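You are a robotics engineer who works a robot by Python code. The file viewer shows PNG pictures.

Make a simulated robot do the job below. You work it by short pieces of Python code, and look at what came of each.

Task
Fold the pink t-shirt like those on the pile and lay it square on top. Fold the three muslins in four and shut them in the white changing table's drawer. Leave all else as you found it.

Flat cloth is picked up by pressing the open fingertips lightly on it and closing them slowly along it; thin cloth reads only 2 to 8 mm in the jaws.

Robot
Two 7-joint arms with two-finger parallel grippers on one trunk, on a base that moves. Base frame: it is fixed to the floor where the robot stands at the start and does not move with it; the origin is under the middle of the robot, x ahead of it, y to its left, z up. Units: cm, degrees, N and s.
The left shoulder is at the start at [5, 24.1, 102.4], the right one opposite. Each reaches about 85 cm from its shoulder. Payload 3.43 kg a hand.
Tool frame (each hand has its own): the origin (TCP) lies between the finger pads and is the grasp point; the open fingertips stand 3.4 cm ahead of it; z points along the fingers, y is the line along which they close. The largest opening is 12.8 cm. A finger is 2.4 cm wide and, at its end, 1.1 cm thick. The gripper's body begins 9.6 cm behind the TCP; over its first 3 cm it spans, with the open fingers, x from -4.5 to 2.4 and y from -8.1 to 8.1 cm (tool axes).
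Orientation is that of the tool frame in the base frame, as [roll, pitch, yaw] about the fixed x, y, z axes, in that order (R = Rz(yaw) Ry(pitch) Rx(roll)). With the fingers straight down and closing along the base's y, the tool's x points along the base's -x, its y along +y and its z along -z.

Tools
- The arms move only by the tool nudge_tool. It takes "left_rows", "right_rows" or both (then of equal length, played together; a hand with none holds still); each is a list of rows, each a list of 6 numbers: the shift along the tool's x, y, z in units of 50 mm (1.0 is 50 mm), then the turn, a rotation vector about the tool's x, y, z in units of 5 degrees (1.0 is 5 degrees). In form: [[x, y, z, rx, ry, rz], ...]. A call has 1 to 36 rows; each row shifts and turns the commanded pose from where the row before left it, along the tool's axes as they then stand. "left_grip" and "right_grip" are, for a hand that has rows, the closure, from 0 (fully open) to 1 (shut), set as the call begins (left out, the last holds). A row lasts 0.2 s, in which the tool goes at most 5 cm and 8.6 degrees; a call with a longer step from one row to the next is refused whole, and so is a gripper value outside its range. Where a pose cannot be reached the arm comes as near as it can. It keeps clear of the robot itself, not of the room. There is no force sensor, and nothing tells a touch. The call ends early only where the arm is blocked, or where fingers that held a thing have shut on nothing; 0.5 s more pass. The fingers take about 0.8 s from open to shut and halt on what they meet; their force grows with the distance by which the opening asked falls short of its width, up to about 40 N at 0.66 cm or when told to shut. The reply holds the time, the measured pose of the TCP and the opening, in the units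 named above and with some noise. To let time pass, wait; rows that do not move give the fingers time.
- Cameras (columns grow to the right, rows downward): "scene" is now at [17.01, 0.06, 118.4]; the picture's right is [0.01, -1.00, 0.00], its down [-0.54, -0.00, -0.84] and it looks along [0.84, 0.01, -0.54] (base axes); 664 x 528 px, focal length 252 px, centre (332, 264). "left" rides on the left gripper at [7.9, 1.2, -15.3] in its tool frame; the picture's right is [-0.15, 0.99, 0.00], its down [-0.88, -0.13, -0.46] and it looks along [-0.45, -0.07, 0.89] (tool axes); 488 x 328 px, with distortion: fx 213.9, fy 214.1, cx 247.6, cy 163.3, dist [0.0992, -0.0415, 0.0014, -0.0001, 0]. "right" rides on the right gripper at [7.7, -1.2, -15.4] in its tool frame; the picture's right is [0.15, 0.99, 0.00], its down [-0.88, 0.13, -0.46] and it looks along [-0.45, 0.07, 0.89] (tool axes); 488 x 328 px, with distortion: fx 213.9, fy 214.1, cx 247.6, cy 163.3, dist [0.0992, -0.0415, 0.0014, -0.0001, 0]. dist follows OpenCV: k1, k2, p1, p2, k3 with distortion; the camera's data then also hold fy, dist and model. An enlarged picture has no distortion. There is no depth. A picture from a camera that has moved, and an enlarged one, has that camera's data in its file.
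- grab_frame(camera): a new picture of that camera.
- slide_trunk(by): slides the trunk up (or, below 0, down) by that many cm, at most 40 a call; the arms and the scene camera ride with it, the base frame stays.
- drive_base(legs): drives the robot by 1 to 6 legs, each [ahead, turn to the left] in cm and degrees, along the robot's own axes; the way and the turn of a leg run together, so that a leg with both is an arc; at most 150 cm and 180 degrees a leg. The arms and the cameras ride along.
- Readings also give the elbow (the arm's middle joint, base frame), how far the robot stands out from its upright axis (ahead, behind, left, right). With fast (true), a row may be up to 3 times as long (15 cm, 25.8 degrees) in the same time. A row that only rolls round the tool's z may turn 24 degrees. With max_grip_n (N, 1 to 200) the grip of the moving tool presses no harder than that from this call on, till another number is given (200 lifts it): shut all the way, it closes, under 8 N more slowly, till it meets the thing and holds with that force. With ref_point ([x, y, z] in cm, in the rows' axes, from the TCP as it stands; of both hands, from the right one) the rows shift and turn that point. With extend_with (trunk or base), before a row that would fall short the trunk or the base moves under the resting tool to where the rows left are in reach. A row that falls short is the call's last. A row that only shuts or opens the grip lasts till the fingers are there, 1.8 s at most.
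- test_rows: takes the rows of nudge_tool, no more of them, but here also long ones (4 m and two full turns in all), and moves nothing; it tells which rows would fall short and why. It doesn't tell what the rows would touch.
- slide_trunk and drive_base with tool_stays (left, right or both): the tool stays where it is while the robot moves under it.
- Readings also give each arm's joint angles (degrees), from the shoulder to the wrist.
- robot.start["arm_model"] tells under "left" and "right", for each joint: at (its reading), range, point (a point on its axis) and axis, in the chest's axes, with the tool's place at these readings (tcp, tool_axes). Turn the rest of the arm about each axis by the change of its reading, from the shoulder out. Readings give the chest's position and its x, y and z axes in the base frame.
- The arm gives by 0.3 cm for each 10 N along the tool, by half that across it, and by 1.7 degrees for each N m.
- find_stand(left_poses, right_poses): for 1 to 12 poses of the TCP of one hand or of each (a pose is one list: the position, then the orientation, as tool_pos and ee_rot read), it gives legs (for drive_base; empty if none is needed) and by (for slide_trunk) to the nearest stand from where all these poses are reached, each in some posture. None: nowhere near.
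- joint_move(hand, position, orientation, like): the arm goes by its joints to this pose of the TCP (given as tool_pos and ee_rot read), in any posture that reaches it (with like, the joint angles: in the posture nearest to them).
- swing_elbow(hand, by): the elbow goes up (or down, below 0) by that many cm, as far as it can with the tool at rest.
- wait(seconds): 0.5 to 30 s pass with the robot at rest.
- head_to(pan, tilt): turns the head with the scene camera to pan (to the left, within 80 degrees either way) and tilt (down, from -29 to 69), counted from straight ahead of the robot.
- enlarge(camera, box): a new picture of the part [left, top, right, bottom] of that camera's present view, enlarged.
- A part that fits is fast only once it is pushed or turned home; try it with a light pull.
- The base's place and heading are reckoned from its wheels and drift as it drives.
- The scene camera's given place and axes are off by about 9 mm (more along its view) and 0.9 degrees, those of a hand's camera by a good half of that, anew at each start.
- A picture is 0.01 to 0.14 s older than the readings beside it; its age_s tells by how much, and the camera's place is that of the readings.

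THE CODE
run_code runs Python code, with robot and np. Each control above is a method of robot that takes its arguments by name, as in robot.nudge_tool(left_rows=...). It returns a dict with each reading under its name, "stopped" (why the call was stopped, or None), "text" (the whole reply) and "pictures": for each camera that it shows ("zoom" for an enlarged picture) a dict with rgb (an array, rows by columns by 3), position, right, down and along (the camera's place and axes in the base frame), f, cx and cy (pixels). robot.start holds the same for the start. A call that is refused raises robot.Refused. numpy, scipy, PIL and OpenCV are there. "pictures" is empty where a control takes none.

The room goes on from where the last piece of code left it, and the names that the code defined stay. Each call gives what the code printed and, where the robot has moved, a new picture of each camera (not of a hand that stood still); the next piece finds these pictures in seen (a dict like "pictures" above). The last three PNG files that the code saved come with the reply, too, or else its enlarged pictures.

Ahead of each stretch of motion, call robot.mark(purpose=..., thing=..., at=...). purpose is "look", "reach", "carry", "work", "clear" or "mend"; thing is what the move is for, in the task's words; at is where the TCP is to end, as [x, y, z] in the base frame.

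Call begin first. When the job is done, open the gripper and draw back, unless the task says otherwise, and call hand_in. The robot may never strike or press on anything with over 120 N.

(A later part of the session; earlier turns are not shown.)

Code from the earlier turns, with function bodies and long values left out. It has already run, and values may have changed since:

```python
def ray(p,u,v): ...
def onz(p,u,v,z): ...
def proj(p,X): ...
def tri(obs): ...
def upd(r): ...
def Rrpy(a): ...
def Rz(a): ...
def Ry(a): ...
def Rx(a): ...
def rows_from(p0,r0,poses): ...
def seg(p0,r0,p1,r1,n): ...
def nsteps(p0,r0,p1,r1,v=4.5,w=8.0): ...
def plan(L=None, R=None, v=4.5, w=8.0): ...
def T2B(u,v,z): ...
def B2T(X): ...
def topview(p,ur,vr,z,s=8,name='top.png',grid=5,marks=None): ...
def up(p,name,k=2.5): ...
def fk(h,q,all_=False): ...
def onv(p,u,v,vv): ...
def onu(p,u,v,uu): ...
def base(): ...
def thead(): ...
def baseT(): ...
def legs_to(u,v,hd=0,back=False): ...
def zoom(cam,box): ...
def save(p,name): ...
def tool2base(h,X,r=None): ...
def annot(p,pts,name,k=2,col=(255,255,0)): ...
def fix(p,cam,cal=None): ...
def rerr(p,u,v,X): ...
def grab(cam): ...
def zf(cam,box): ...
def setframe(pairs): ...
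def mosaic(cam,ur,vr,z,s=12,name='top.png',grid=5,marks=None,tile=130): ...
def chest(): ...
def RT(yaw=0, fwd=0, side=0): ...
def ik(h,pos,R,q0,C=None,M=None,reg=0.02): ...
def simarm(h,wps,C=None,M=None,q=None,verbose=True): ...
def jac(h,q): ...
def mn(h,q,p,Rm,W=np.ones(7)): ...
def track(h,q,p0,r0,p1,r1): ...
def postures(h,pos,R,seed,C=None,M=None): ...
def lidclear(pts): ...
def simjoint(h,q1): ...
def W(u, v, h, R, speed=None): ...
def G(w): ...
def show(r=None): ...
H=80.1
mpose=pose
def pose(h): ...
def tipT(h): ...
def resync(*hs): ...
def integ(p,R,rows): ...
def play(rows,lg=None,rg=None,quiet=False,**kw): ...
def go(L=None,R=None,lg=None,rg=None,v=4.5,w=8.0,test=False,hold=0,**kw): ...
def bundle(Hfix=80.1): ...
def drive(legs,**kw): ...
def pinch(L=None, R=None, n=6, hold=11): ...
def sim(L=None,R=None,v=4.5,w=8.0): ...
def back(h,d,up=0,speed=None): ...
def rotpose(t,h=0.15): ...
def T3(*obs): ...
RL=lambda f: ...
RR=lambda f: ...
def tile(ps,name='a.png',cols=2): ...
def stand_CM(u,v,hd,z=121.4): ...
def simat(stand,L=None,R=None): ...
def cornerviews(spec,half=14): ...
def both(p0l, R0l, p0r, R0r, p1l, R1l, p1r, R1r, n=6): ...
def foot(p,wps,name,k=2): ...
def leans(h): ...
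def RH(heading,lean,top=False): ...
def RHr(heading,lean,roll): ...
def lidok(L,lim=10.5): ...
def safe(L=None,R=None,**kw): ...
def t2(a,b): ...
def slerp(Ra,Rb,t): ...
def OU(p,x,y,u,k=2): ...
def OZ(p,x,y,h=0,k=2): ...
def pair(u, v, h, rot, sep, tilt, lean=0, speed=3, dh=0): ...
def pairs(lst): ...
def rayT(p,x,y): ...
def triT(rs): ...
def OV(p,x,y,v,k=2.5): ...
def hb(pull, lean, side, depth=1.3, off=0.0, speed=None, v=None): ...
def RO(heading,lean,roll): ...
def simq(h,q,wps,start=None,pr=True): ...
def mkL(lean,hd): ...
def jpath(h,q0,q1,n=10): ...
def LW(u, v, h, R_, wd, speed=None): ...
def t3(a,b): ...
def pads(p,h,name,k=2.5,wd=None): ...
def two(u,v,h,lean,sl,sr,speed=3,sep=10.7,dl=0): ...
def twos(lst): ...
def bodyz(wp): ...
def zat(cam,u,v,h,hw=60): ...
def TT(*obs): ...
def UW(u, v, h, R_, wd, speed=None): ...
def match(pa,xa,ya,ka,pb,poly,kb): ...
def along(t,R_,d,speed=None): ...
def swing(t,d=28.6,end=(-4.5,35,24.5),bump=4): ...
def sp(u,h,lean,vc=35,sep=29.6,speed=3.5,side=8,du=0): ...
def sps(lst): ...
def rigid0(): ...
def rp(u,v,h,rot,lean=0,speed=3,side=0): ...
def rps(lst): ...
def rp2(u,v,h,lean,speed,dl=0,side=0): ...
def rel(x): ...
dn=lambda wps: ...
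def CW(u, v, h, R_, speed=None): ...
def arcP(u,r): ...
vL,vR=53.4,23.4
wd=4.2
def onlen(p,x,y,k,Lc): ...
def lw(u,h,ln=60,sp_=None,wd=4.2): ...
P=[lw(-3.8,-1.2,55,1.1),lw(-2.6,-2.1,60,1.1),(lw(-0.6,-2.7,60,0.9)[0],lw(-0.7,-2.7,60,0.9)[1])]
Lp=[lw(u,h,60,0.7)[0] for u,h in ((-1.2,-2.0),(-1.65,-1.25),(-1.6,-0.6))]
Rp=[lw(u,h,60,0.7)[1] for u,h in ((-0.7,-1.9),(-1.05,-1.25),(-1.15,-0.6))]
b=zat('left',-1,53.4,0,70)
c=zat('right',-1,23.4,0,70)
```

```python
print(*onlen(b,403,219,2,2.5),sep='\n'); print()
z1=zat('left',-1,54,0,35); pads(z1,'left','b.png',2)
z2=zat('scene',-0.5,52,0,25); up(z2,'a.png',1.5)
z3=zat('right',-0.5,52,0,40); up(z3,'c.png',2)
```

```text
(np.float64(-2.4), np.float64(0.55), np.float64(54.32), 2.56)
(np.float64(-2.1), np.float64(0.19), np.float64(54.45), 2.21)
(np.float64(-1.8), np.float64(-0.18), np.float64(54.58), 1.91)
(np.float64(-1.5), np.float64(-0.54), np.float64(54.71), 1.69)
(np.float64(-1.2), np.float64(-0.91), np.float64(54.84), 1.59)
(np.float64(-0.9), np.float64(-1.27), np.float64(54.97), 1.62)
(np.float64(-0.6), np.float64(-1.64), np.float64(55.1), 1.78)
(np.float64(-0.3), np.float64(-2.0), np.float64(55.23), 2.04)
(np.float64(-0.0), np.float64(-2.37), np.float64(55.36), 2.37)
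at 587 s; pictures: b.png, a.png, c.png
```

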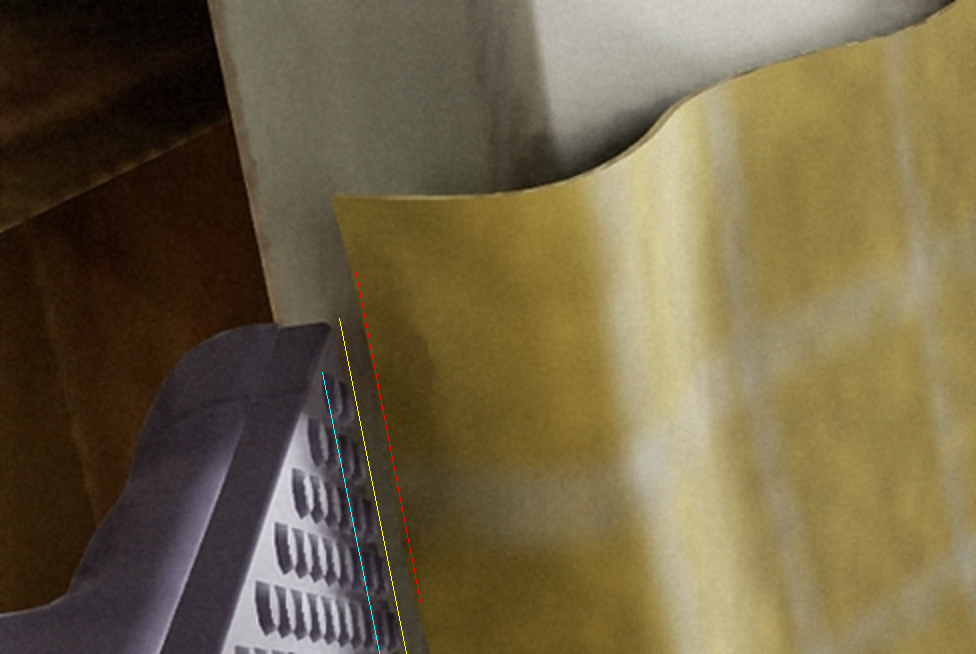

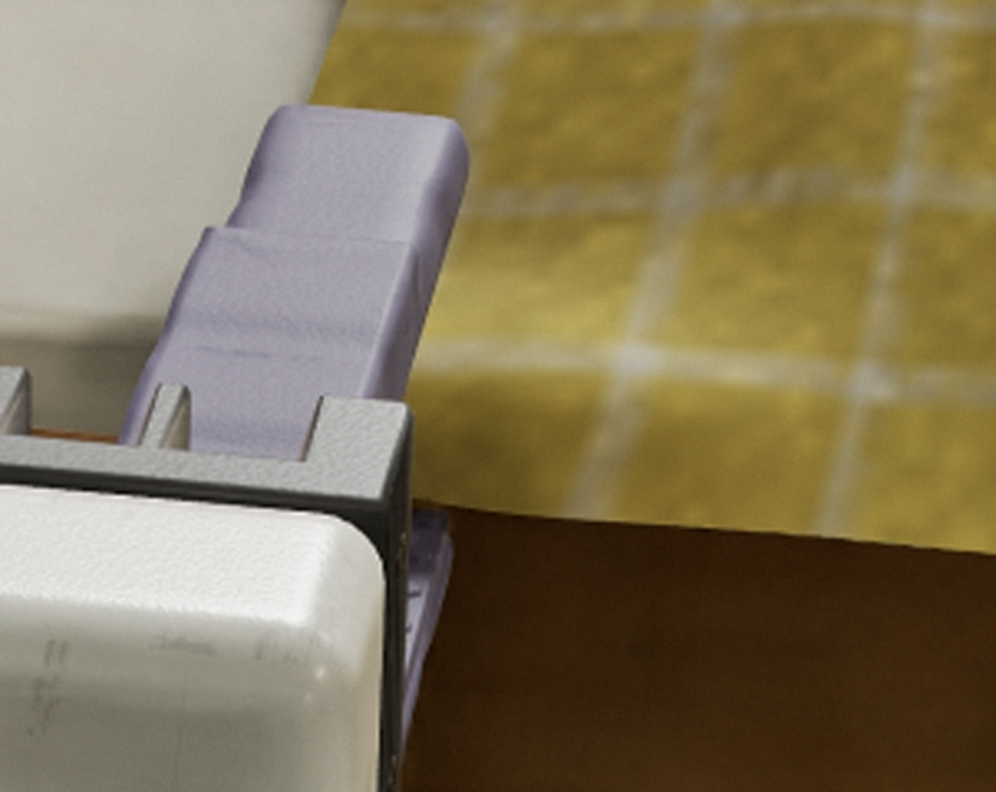

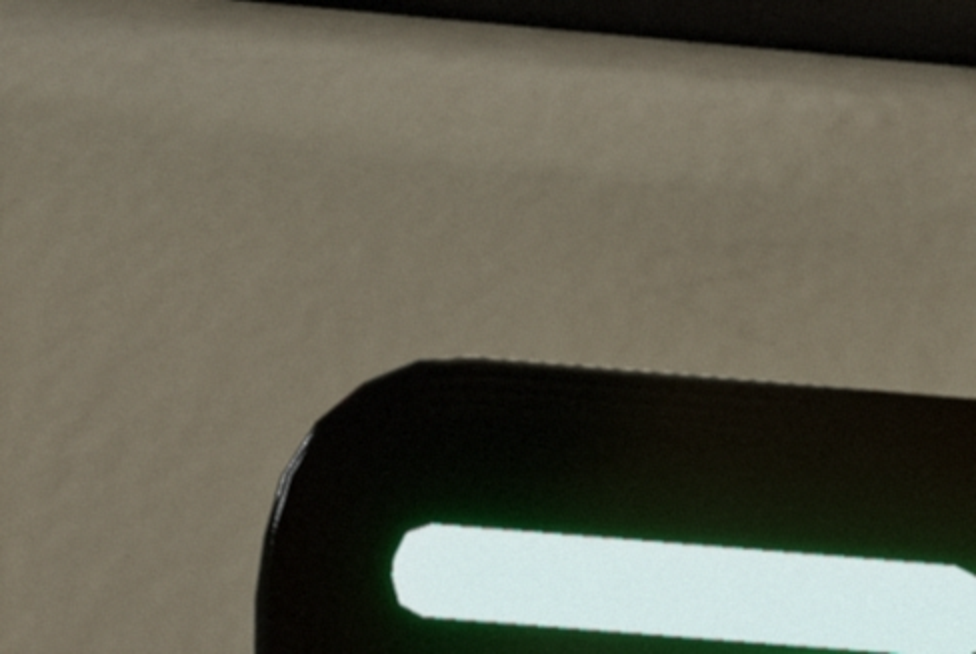

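```python
print(OZ(z1,712,88,0.2,2),OZ(z1,888,37,0.15,2))
Lp=[lw(u,h,60,0.7)[0] for u,h in ((-1.85,0.2),(-1.85,1.1),(-1.65,2.0))]
Rp=[lw(u,h,60,0.7)[1] for u,h in ((-1.15,0.0),(-1.1,0.7),(-0.95,1.3))]
robot.mark(purpose='mend',thing='yellow muslin',at=list(map(float,Lp[-1][0])))
r=go(L=Lp,R=Rp); show()
b=zat('left',-1,53.4,2,60); c=zat('right',-1,23.4,1.5,60)
pads(b,'left','b.png',2); pads(c,'right','c.png',2)
z2=zat('scene',-0.5,52,1,25); up(z2,'a.png',1.5)
```

```text
[ 1.8 54.8] [ 4.7 54.4]
t 588.7 stopped None
  left tip [-0.55 53.43  3.9 ] w 4.24 q [  59   27 -111  119  -10  -93   18] elbow [-19.  82. 106.]
  right tip [ 0.11 23.41  3.14] w 4.24 q [ 42  57 -94 126 -22 -71  11] elbow [-30.  -4. 108.]
t 588.7 stopped None
  left tip [-0.55 53.43  3.9 ] w 4.24 q [  59   27 -111  119  -10  -93   18] elbow [-19.  82. 106.]
  right tip [ 0.11 23.41  3.14] w 4.24 q [ 42  57 -94 126 -22 -71  11] elbow [-30.  -4. 108.]
at 589 s; pictures: scene, right, left, b.png, c.png, a.png
```

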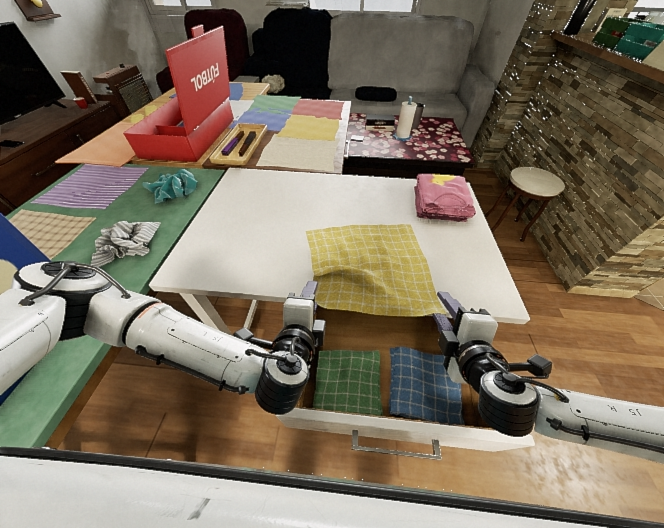

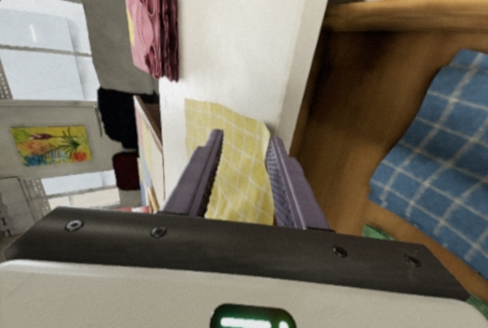

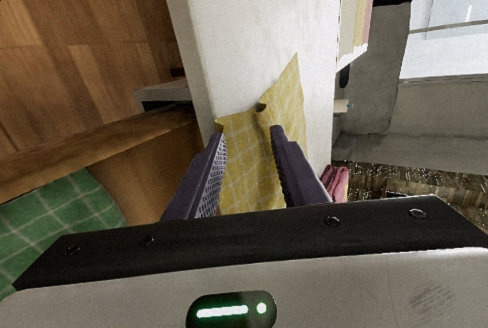

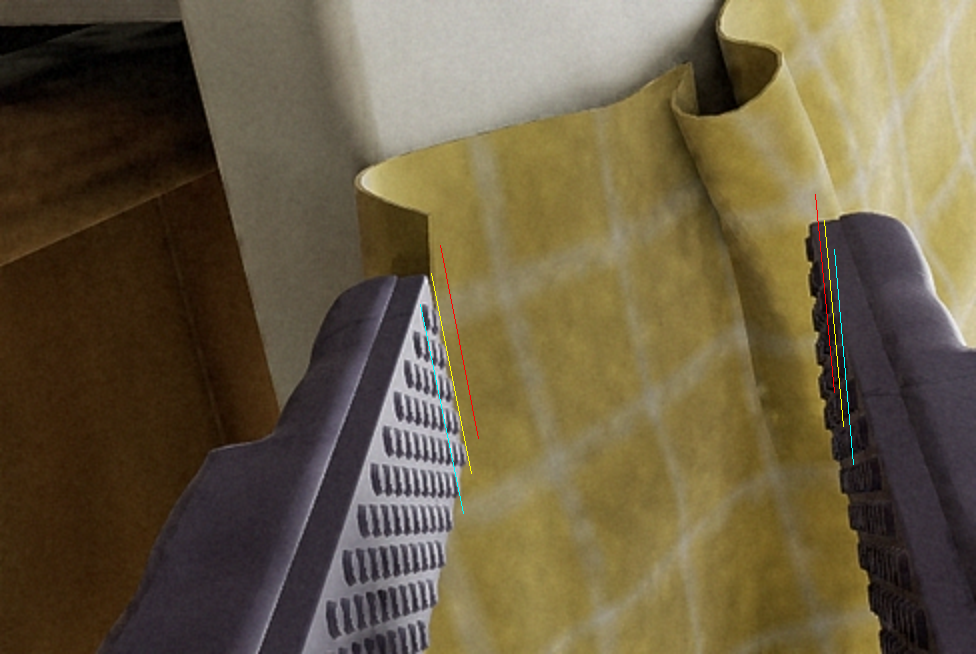

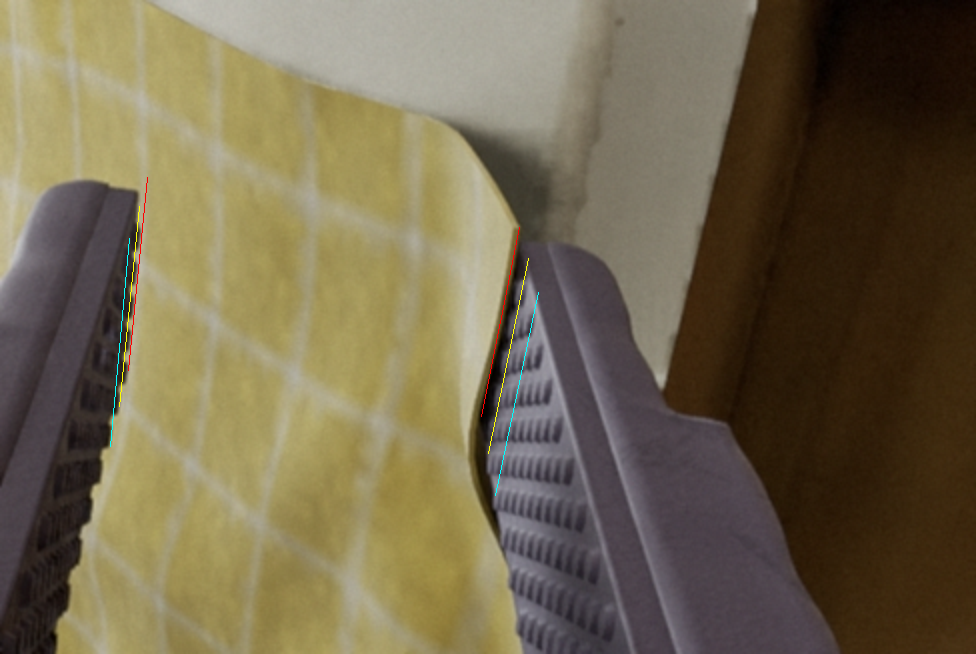

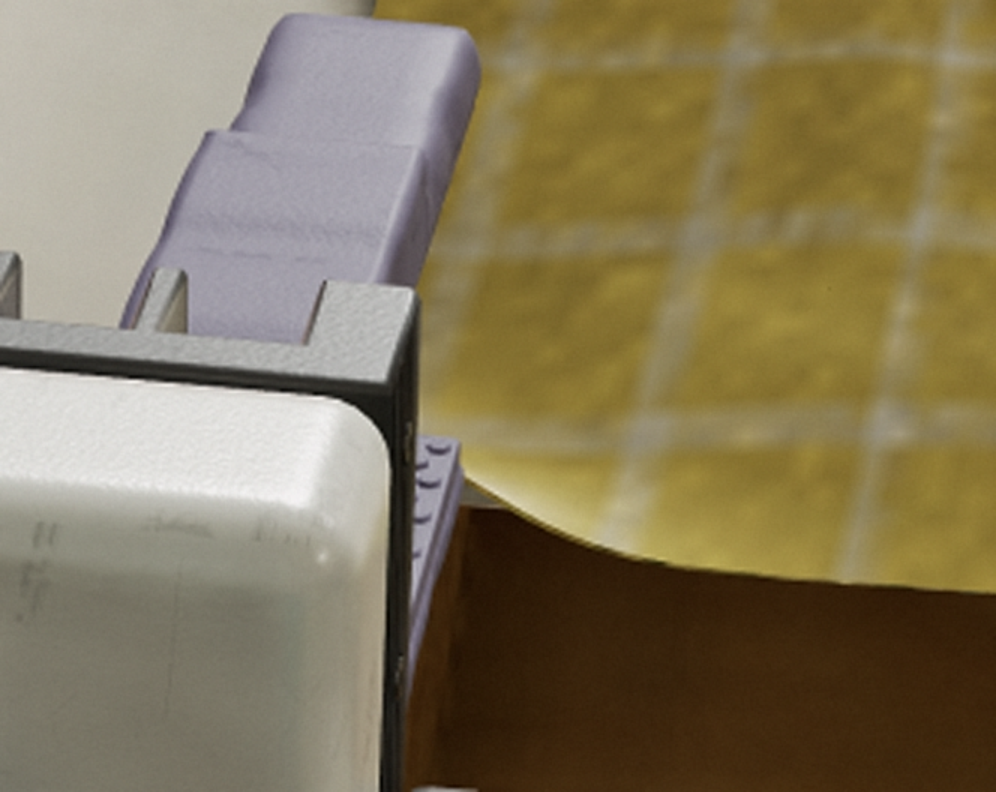

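```python
robot.mark(purpose='mend',thing='yellow muslin',at=list(map(float,lw(-0.25,0.9)[1][0])))
r=go(L=[lw(-0.85,0.3,60,1.0)[0]],R=[lw(-0.25,0.9,60,0.5)[1]])
r=play({'right':[[0.]*6]*4},None,1); show()
b=zat('left',-1,53.4,1,60); c=zat('right',0,23.4,2,60)
pads(b,'left','b.png',2); up(c,'c.png',2)
z2=zat('scene',-0.5,52,1,25); up(z2,'a.png',1.5)
```

```text
t 590.5 stopped None
  left tip [ 0.24 53.4   2.2 ] w 4.24 q [  58   26 -112  115  -11  -91   20] elbow [-19.  82. 106.]
  right tip [ 0.7  23.38  2.66] w 4.24 q [ 42  56 -94 124 -22 -70  11] elbow [-30.  -4. 108.]
t 592.1 stopped None
  left tip [ 0.24 53.4   2.2 ] w 4.24 q [  58   26 -112  115  -11  -91   20] elbow [-19.  82. 106.]
  right tip [ 0.7  23.38  2.68] w 0.16 q [ 42  56 -94 124 -22 -70  10] elbow [-30.  -4. 107.]
t 592.1 stopped None
  left tip [ 0.24 53.4   2.2 ] w 4.24 q [  58   26 -112  115  -11  -91   20] elbow [-19.  82. 106.]
  right tip [ 0.7  23.38  2.68] w 0.16 q [ 42  56 -94 124 -22 -70  10] elbow [-30.  -4. 107.]
at 592 s; pictures: scene, right, left, b.png, c.png, a.png
```

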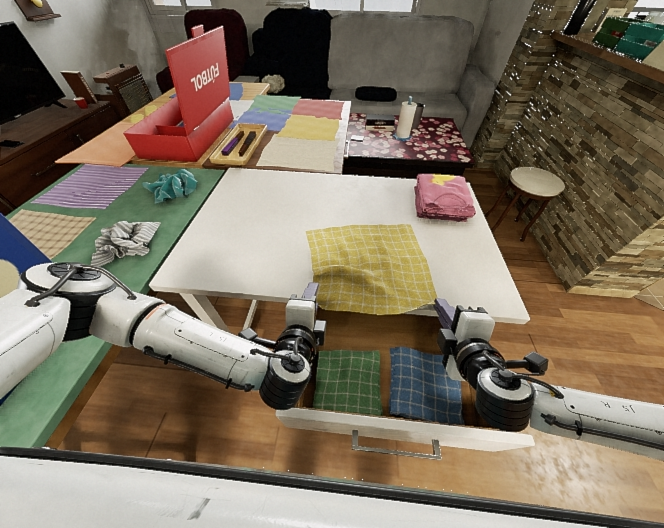

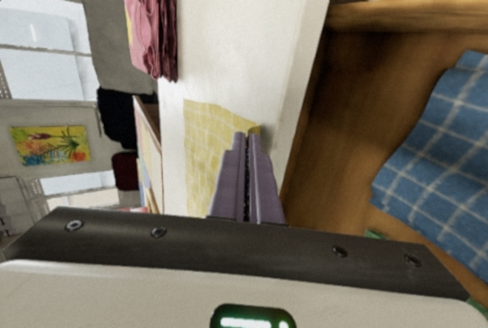

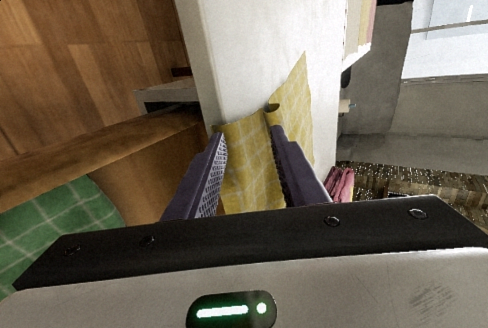

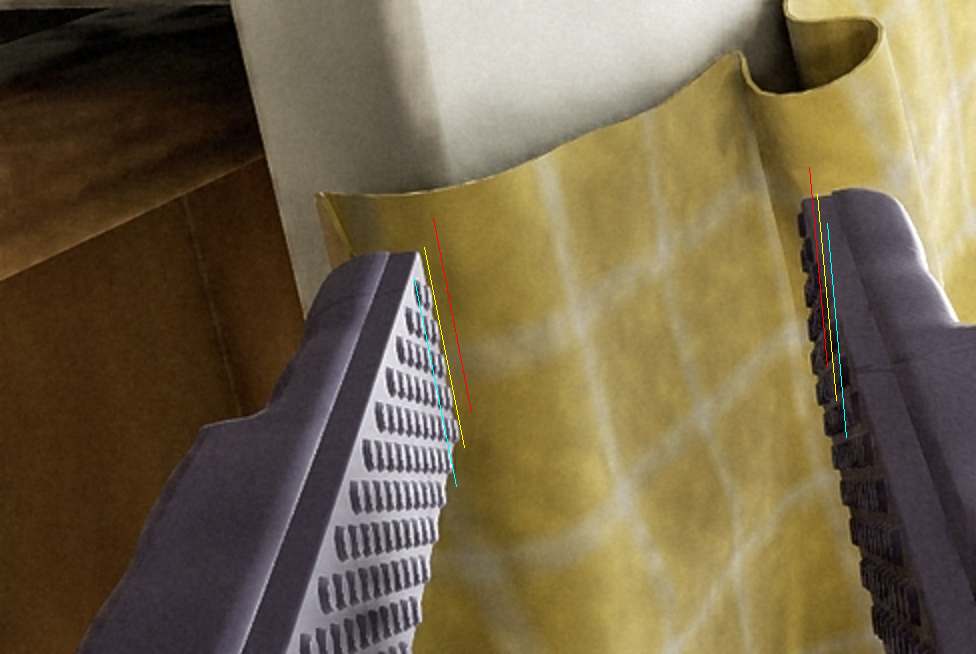

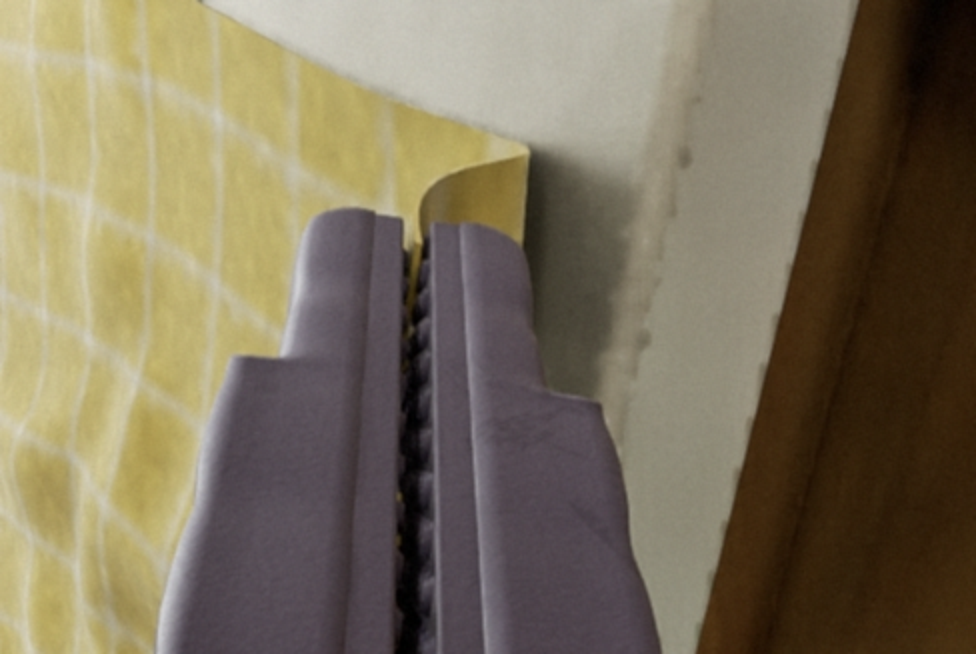

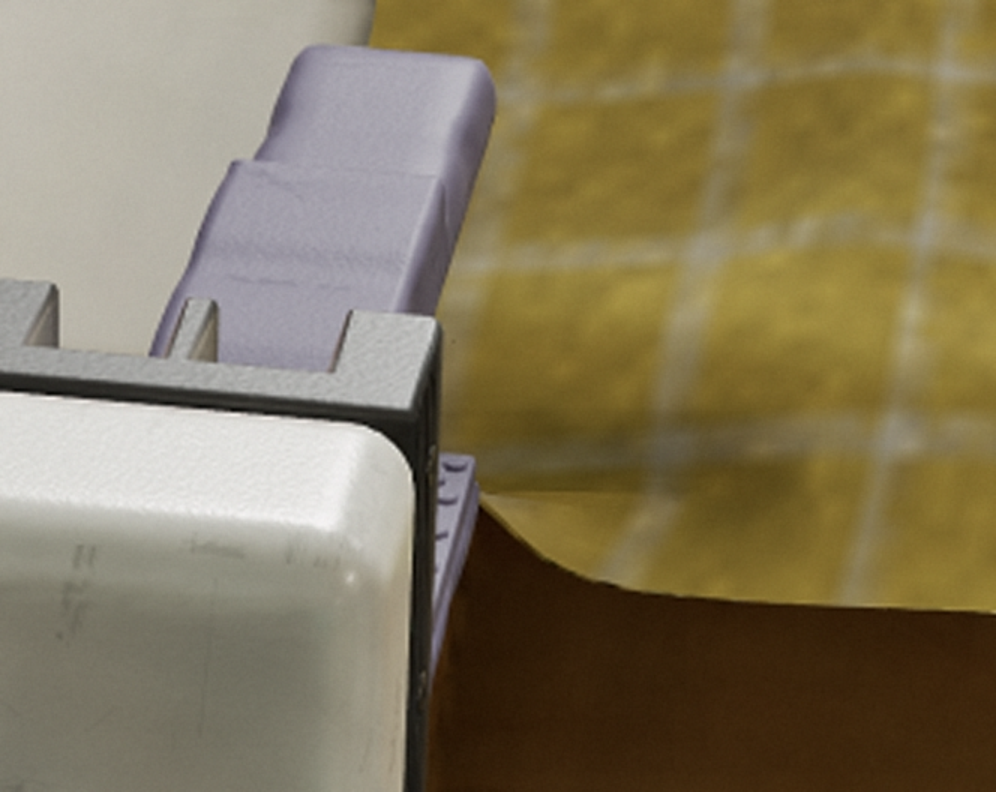

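```python
wd2=5.2
Lp=[LW(u,vL,h,RT(270,l,0),wd2,1.2) for u,h,l in ((-3.2,0.6,60),(-3.9,-1.6,60),(-2.9,-3.0,62),(-1.2,-3.5,64))]
print(safe(L=Lp))
robot.mark(purpose='mend',thing='yellow muslin',at=list(map(float,Lp[-1][0])))
r=go(L=Lp,lg=G(wd2)); show()
b=zat('left',-1,53.4,-1.5,60)
pads(b,'left','b.png',2)
z2=zat('scene',-0.5,52,-1,25); up(z2,'a.png',1.5)
```

```text
8 rows: every row is in reach
True
t 594.1 stopped None
  left tip [-0.02 53.37 -1.14] w 5.24 q [  54   24 -116  108  -19  -90   25] elbow [-20.  80. 104.]
  right tip [ 0.7  23.38  2.69] w 0.16 q [ 42  56 -94 124 -22 -70  10] elbow [-30.  -4. 107.]
t 594.1 stopped None
  left tip [-0.02 53.37 -1.14] w 5.24 q [  54   24 -116  108  -19  -90   25] elbow [-20.  80. 104.]
  right tip [ 0.7  23.38  2.69] w 0.16 q [ 42  56 -94 124 -22 -70  10] elbow [-30.  -4. 107.]
at 594 s; pictures: scene, left, b.png, a.png
```

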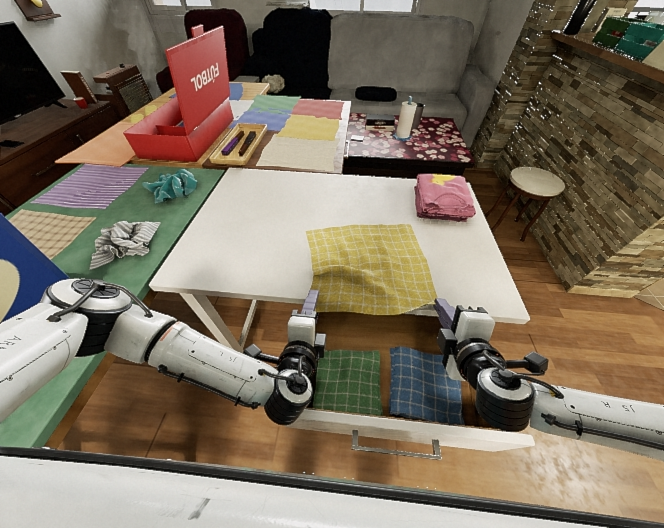

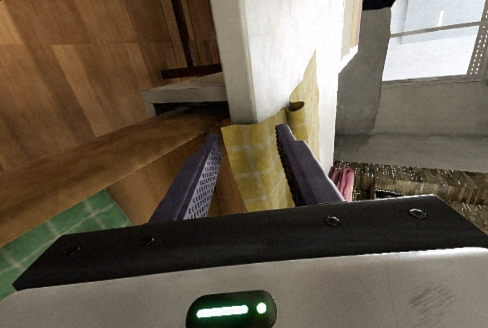

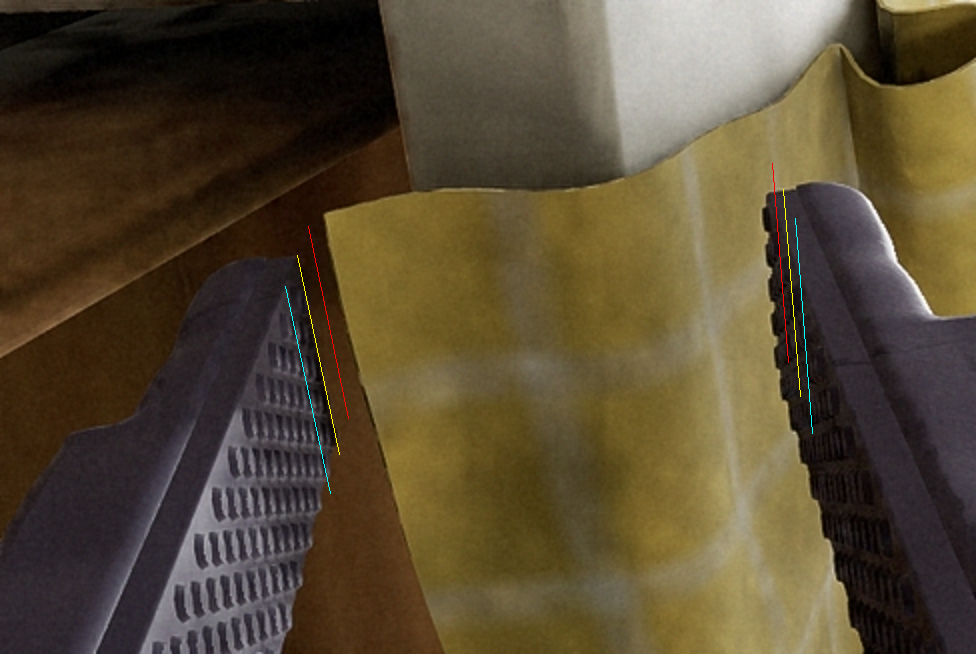

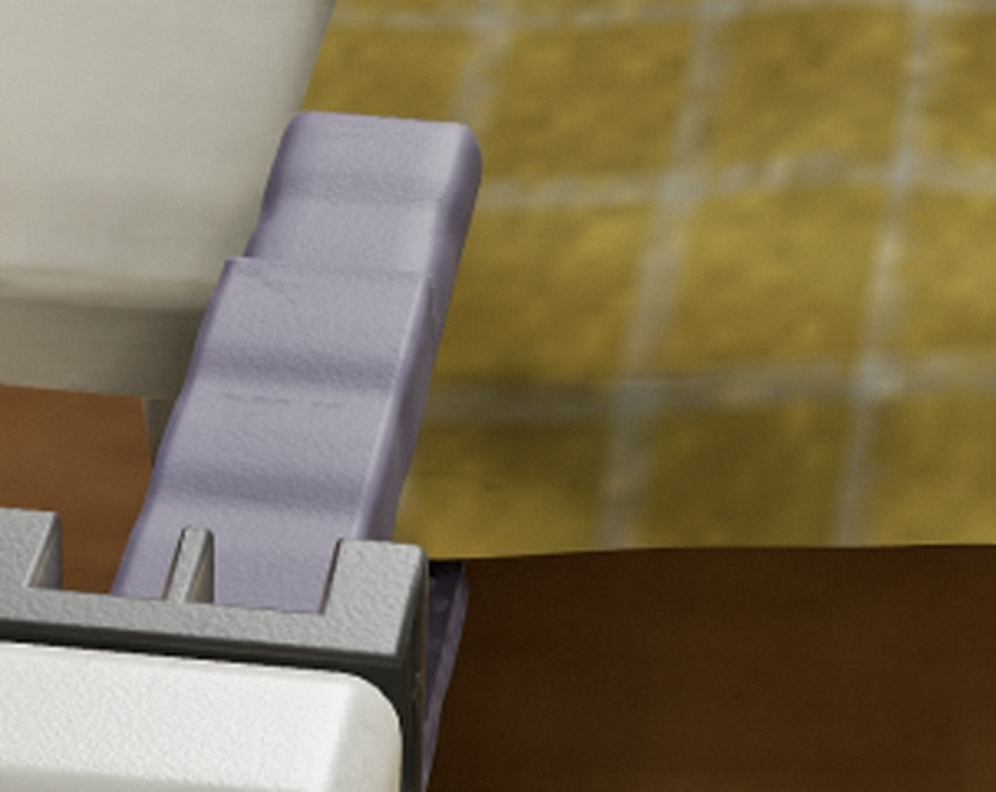

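```python
print('hem col2',TT((z2,612,550,1.5),(b,429,612,2)))
print('l1 col2',TT((z2,635,400,1.5),(b,600,590,2)))
print('l2 col2',TT((z2,678,190,1.5),(b,742,520,2)))
print(*onlen(b,325,213,2,2.5),sep='\n')
for h in (-2.7,-3.0,-3.3): print(h,OZ(b,325,213,h,2),OZ(b,372,410,h,2))
```

```text
hem col2 (array([-1.96, 50.23, -2.21]), 0.13)
l1 col2 (array([-0.73, 50.05, -0.57]), 0.14)
l2 col2 (array([ 1.88, 49.75,  0.23]), 0.18)
(np.float64(-2.4), np.float64(-2.32), np.float64(55.13), 3.41)
(np.float64(-2.1), np.float64(-2.73), np.float64(55.28), 3.51)
(np.float64(-1.8), np.float64(-3.15), np.float64(55.43), 3.67)
(np.float64(-1.5), np.float64(-3.56), np.float64(55.58), 3.9)
(np.float64(-1.2), np.float64(-3.97), np.float64(55.72), 4.17)
(np.float64(-0.9), np.float64(-4.38), np.float64(55.87), 4.49)
(np.float64(-0.6), np.float64(-4.79), np.float64(56.02), 4.84)
(np.float64(-0.3), np.float64(-5.2), np.float64(56.17), 5.21)
(np.float64(-0.0), np.float64(-5.61), np.float64(56.32), 5.61)
-2.7 [-1.9 55. ] [-1.8 52.6]
-3.0 [-1.5 54.8] [-1.4 52.4]
-3.3 [-1.1 54.7] [-0.9 52.2]
at 594 s; pictures: none, as the robot has not moved
```

```python
Lp=[LW(u,vL-0.1,h,RT(270,64,0),wd2,0.8) for u,h in ((-0.4,-3.6),(-0.45,-3.1),(-1.05,-2.5),(-1.55,-1.5),(-1.65,-0.5))]
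robot.mark(purpose='mend',thing='yellow muslin',at=list(map(float,Lp[-1][0])))
r=go(L=Lp); show()
b=zat('left',-1.5,53.4,0.5,60)
pads(b,'left','b.png',2)
z2=zat('scene',-1.5,52,0,25); up(z2,'a.png',1.5)
```

```text
t 596.2 stopped None
  left tip [-0.44 53.31  1.88] w 5.24 q [  56   25 -114  114  -18  -93   22] elbow [-20.  81. 104.]
  right tip [ 0.7  23.38  2.68] w 0.16 q [ 42  56 -94 124 -22 -70  10] elbow [-30.  -4. 107.]
t 596.2 stopped None
  left tip [-0.44 53.31  1.88] w 5.24 q [  56   25 -114  114  -18  -93   22] elbow [-20.  81. 104.]
  right tip [ 0.7  23.38  2.68] w 0.16 q [ 42  56 -94 124 -22 -70  10] elbow [-30.  -4. 107.]
at 596 s; pictures: scene, left, b.png, a.png
```

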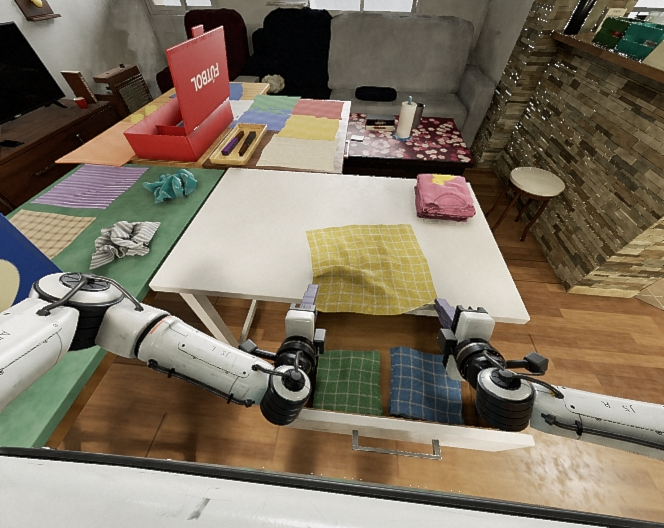

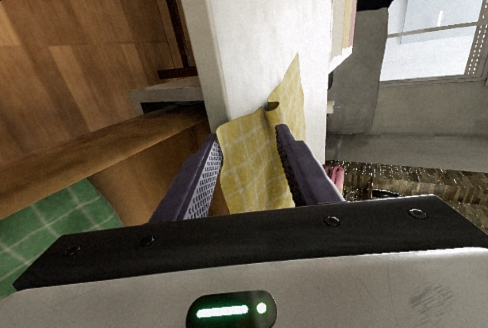

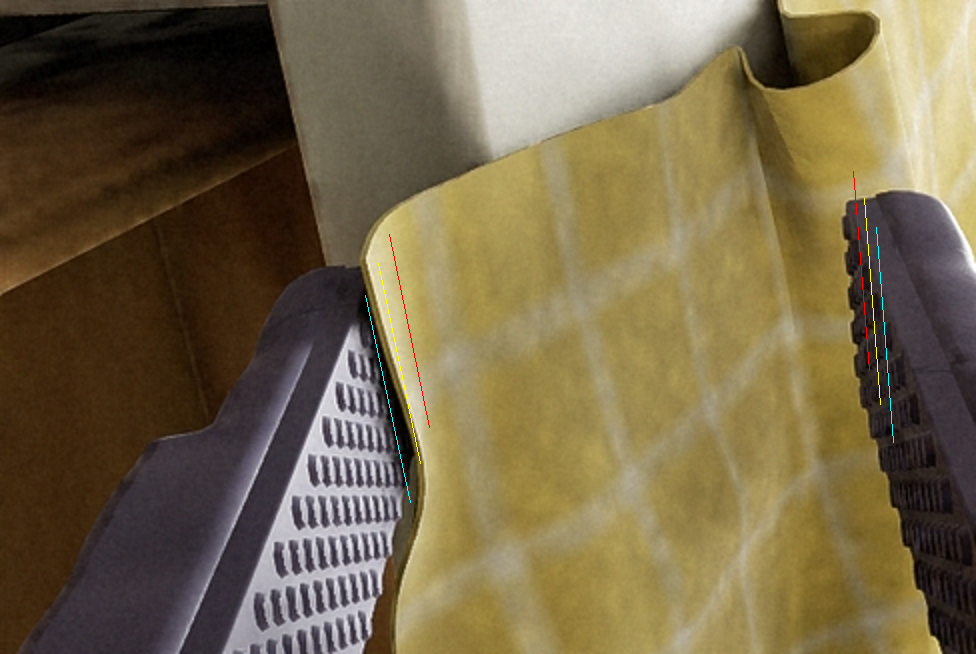

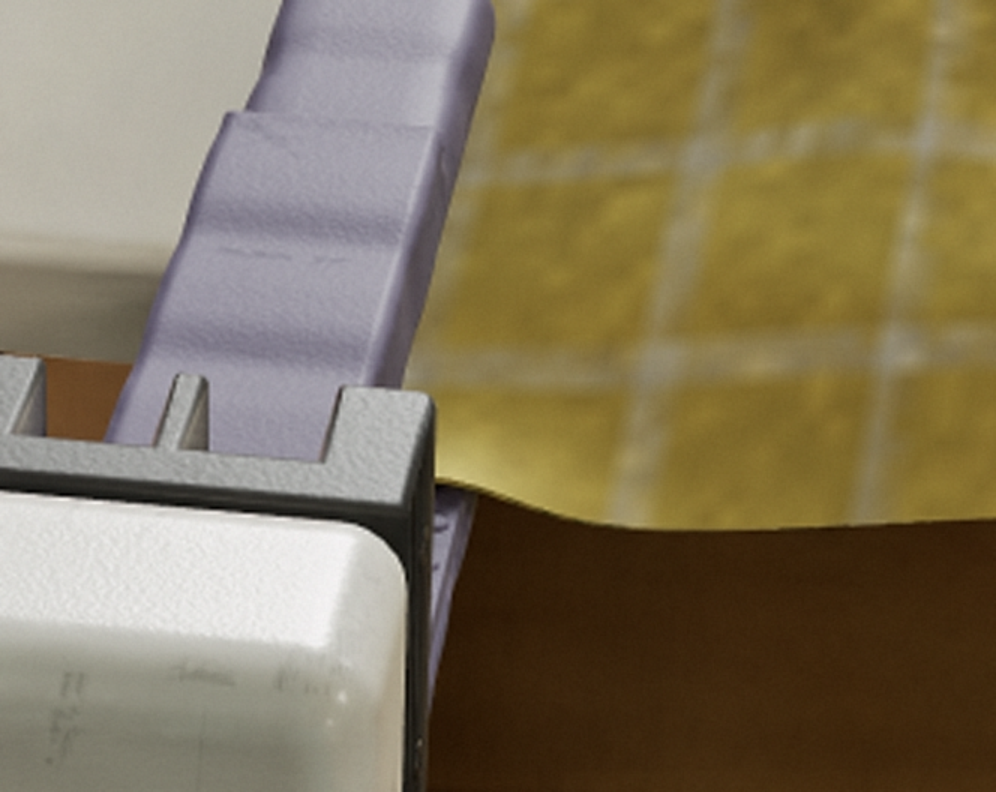

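```python
robot.mark(purpose='reach',thing='yellow muslin',at=list(map(float,pose('left')[0])))
r=play({'left':[[0.]*6]*4},1,None); show()
b=zat('left',-0.5,53.4,1.8,45); c=zat('right',0.7,23.4,2.6,35)
up(b,'b.png',2); up(c,'c.png',2)
mosaic('scene',(-6,40),(14,64),H+0.2,s=16,name='top.png')
```

```text
t 597.8 stopped None
  left tip [-0.47 53.31  1.84] w 0.16 q [  56   25 -115  114  -17  -93   23] elbow [-19.  81. 105.]
  right tip [ 0.7  23.38  2.68] w 0.16 q [ 42  56 -94 124 -22 -70  11] elbow [-30.  -4. 107.]
t 597.8 stopped None
  left tip [-0.47 53.31  1.84] w 0.16 q [  56   25 -115  114  -17  -93   23] elbow [-19.  81. 105.]
  right tip [ 0.7  23.38  2.68] w 0.16 q [ 42  56 -94 124 -22 -70  11] elbow [-30.  -4. 107.]
at 598 s; pictures: scene, left, b.png, c.png, top.png
```

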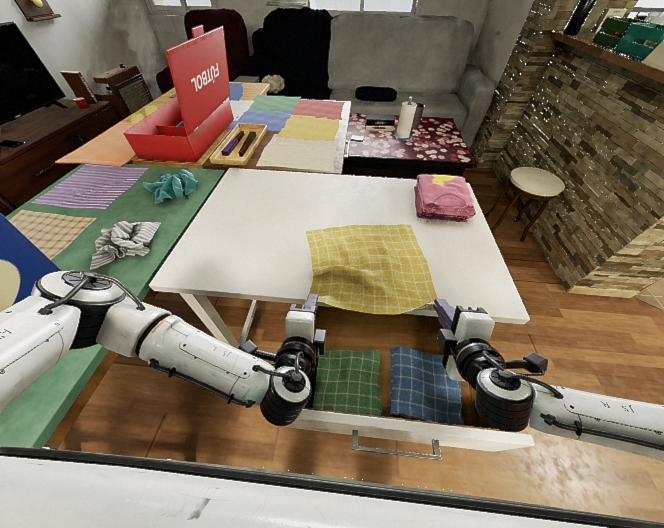

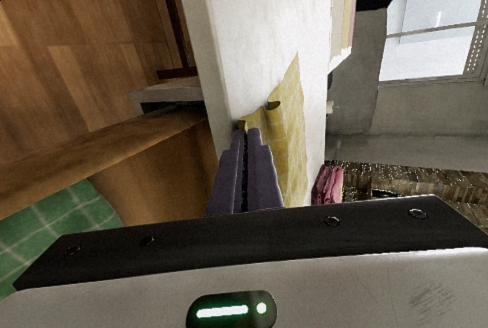

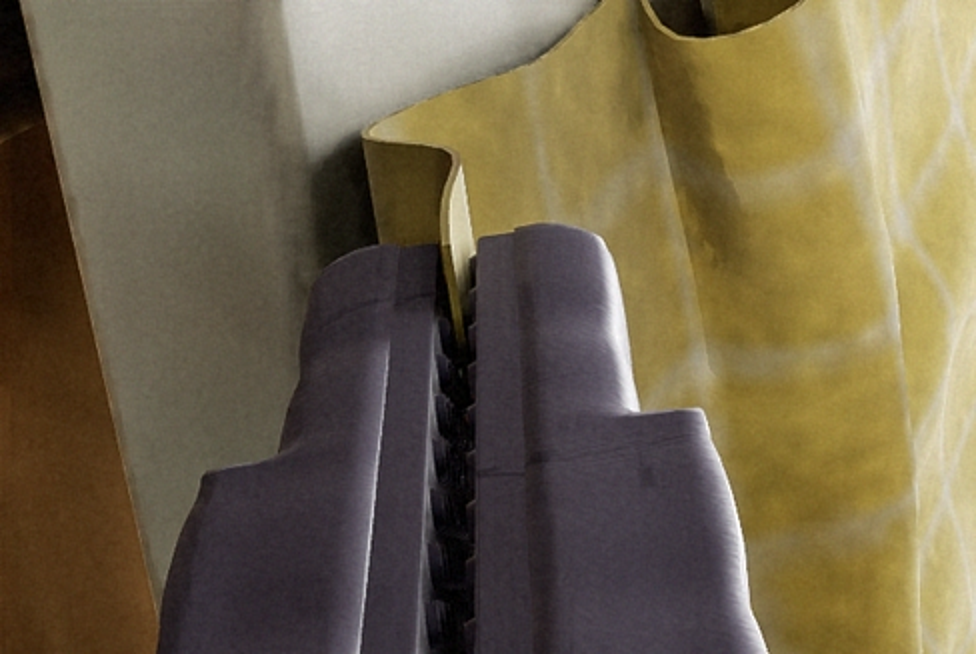

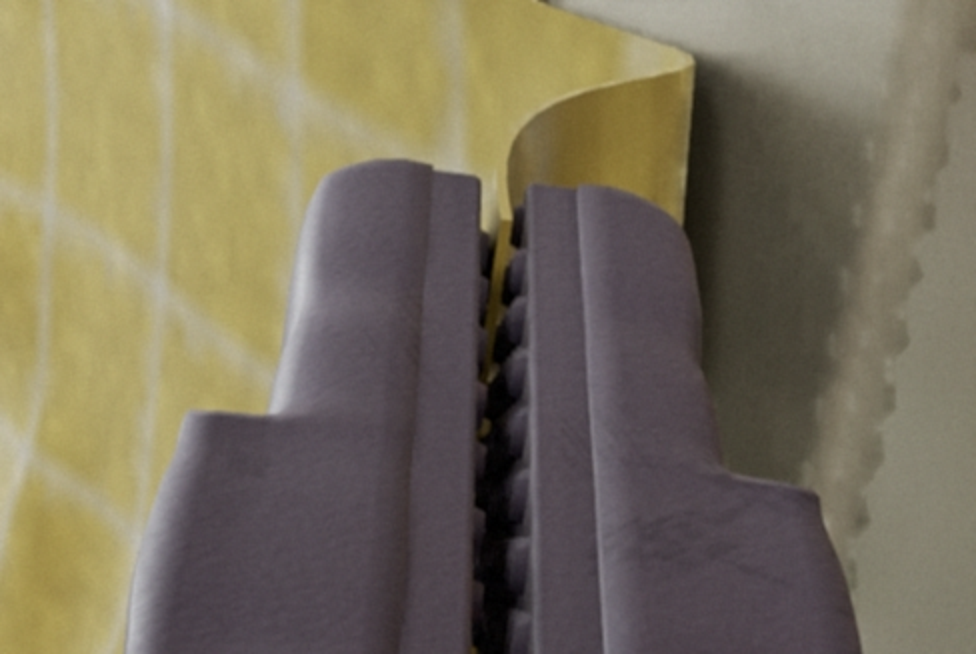

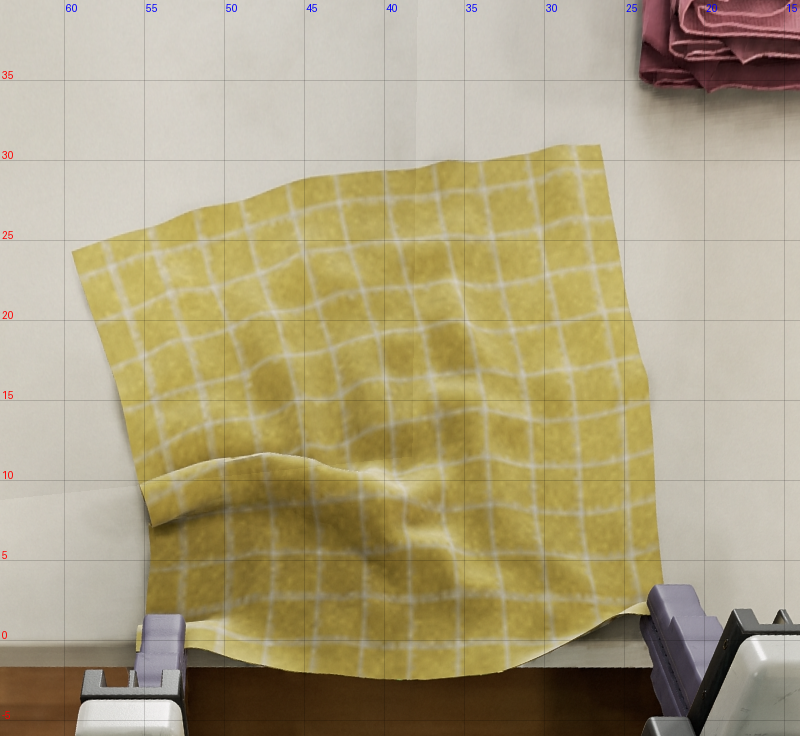

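```python
vc=38.4
Lq,Rq=sps([(-0.5,9,50,vc,29.9,3.0,6,0),(-1,20,36,vc,30.2,3.5,12,0),(-3,30,28,vc,30.4,3.5,12,0),(-5.5,32,25,vc,30.5,2.5,12,0)])
sim(L=Lq,R=Rq); ok=safe(L=Lq,R=Rq); print(ok)
if ok:
    robot.mark(purpose='work',thing='yellow muslin',at=list(map(float,Rq[-1][0])))
    r=go(L=Lq,R=Rq); show()
```

```text
l [-3.1 53.7 91.3] q [  69   35 -104  129   10  -85   12] err 0.0 elbow [-18.  86. 112.] wrist [-21.  56. 106.] lid 17.9
l [ -3.   54.2 102.8] q [ 86  43 -86 132  53 -80  -3] err 0.0 elbow [-19.  89. 120.] wrist [-17.  59. 121.] lid 15.9
l [ -4.6  54.3 113. ] q [ 98  40 -74 125  81 -89  -8] err 0.0 elbow [-18.  88. 126.] wrist [-15.  59. 133.] lid 16.7
l [ -6.9  54.4 115.1] q [101  40 -71 125  89 -92  -7] err 0.0 elbow [-19.  88. 127.] wrist [-17.  59. 136.] lid 20.5
r [-3.1 23.1 91.3] q [ 55  67 -89 136   6 -63  -2] err 0.0 elbow [-31.  -7. 114.] wrist [-21.  21. 106.] 
r [ -3.   22.6 102.8] q [ 78  73 -77 136  62 -66 -26] err 0.0 elbow [-32.  -8. 120.] wrist [-17.  18. 121.] 
r [ -4.6  22.5 113. ] q [ 94  68 -68 129  89 -85 -32] err 0.0 elbow [-30.  -7. 123.] wrist [-15.  18. 133.] 
r [ -6.9  22.4 115.1] q [ 97  68 -65 128  96 -90 -30] err 0.0 elbow [-30.  -7. 124.] wrist [-17.  18. 136.] 
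12 rows: every row is in reach
True
t 600.7 stopped None
  left tip [-5.43 53.8  32.1 ] w 0.16 q [102  40 -71 125  89 -92  -8] elbow [-19.  88. 127.]
  right tip [-5.62 23.12 32.06] w 0.16 q [ 97  68 -65 129  96 -91 -30] elbow [-30.  -7. 124.]
t 600.7 stopped None
  left tip [-5.43 53.8  32.1 ] w 0.16 q [102  40 -71 125  89 -92  -8] elbow [-19.  88. 127.]
  right tip [-5.62 23.12 32.06] w 0.16 q [ 97  68 -65 129  96 -91 -30] elbow [-30.  -7. 124.]
at 601 s; pictures: scene, right, left
```

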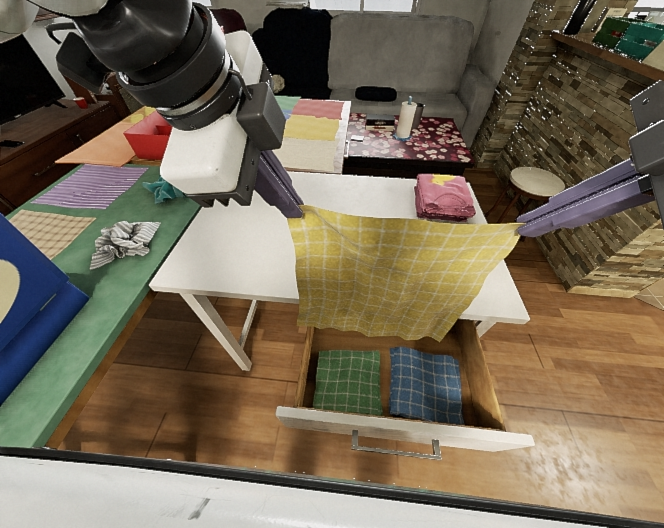

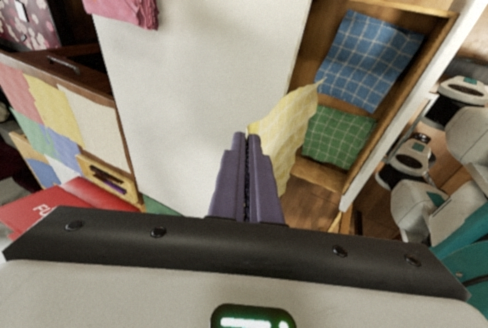

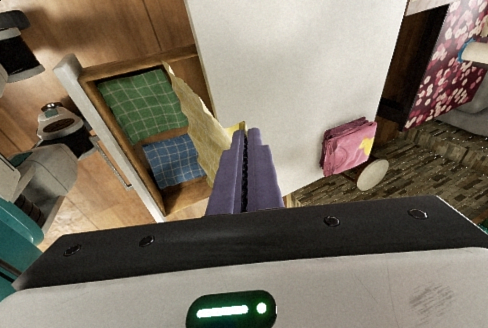

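```python
Lq,Rq=sps([(-5,24,27,vc,30.5,3.2,12,0),(2,22,29,vc,30.5,3.2,12,0),(10,18.5,33,vc,30.5,3.0,12,0),(16,15.5,36,vc,30.5,2.6,12,0),(23.5,13.5,39,vc,30.5,2.0,12,0)])
sim(L=Lq,R=Rq); ok=safe(L=Lq,R=Rq); print(ok)
if ok:
    robot.mark(purpose='work',thing='yellow muslin',at=list(map(float,Rq[-1][0])))
    r=go(L=Lq,R=Rq); show()
    mosaic('scene',(-6,30),(14,64),H+0.2,s=16,name='top.png')
```

```text
l [ -6.5  54.4 107.1] q [ 93  42 -79 132  74 -86  -4] err 0.0 elbow [-19.  89. 123.] wrist [-17.  59. 128.] lid 17.7
l [  0.4  54.4 105. ] q [ 89  41 -82 120  68 -79 -13] err 0.0 elbow [-18.  88. 121.] wrist [-11.  59. 125.] lid 17.5
l [  8.2  54.4 101.4] q [ 85  37 -85 106  60 -70 -21] err 0.0 elbow [-17.  86. 119.] wrist [ -4.  59. 121.] lid 17.6
l [14.  54.4 98.3] q [ 82  32 -87  93  56 -62 -26] err 0.0 elbow [-16.  84. 118.] wrist [  0.  59. 117.] lid 18.8
l [21.4 54.4 96.2] q [ 80  24 -87  73  57 -52 -36] err 0.0 elbow [-14.  80. 116.] wrist [  7.  59. 114.] lid 20.9
r [ -6.5  22.4 107.1] q [ 86  73 -71 136  82 -78 -29] err 0.0 elbow [-32.  -8. 121.] wrist [-17.  18. 128.] 
r [  0.4  22.4 105. ] q [ 83  66 -75 123  75 -73 -35] err 0.0 elbow [-28.  -6. 120.] wrist [-11.  18. 125.] 
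r [  8.2  22.4 101.4] q [ 79  58 -78 109  68 -64 -40] err 0.0 elbow [-25.  -4. 118.] wrist [ -4.  18. 121.] 
r [14.  22.4 98.3] q [ 76  52 -79  96  64 -57 -45] err 0.0 elbow [-22.  -2. 117.] wrist [  0.  18. 117.] 
r [21.4 22.4 96.2] q [ 75  41 -79  77  66 -49 -55] err 0.0 elbow [-19.   2. 116.] wrist [  7.  18. 114.] 
16 rows: every row is in reach
True
t 606.8 stopped None
  left tip [23.57 53.57 13.46] w 0.16 q [ 80  24 -86  73  57 -52 -37] elbow [-14.  80. 116.]
  right tip [23.4  23.14 13.5 ] w 0.16 q [ 75  41 -79  77  66 -50 -55] elbow [-19.   2. 116.]
t 606.8 stopped None
  left tip [23.57 53.57 13.46] w 0.16 q [ 80  24 -86  73  57 -52 -37] elbow [-14.  80. 116.]
  right tip [23.4  23.14 13.5 ] w 0.16 q [ 75  41 -79  77  66 -50 -55] elbow [-19.   2. 116.]
at 607 s; pictures: scene, right, left, top.png
```

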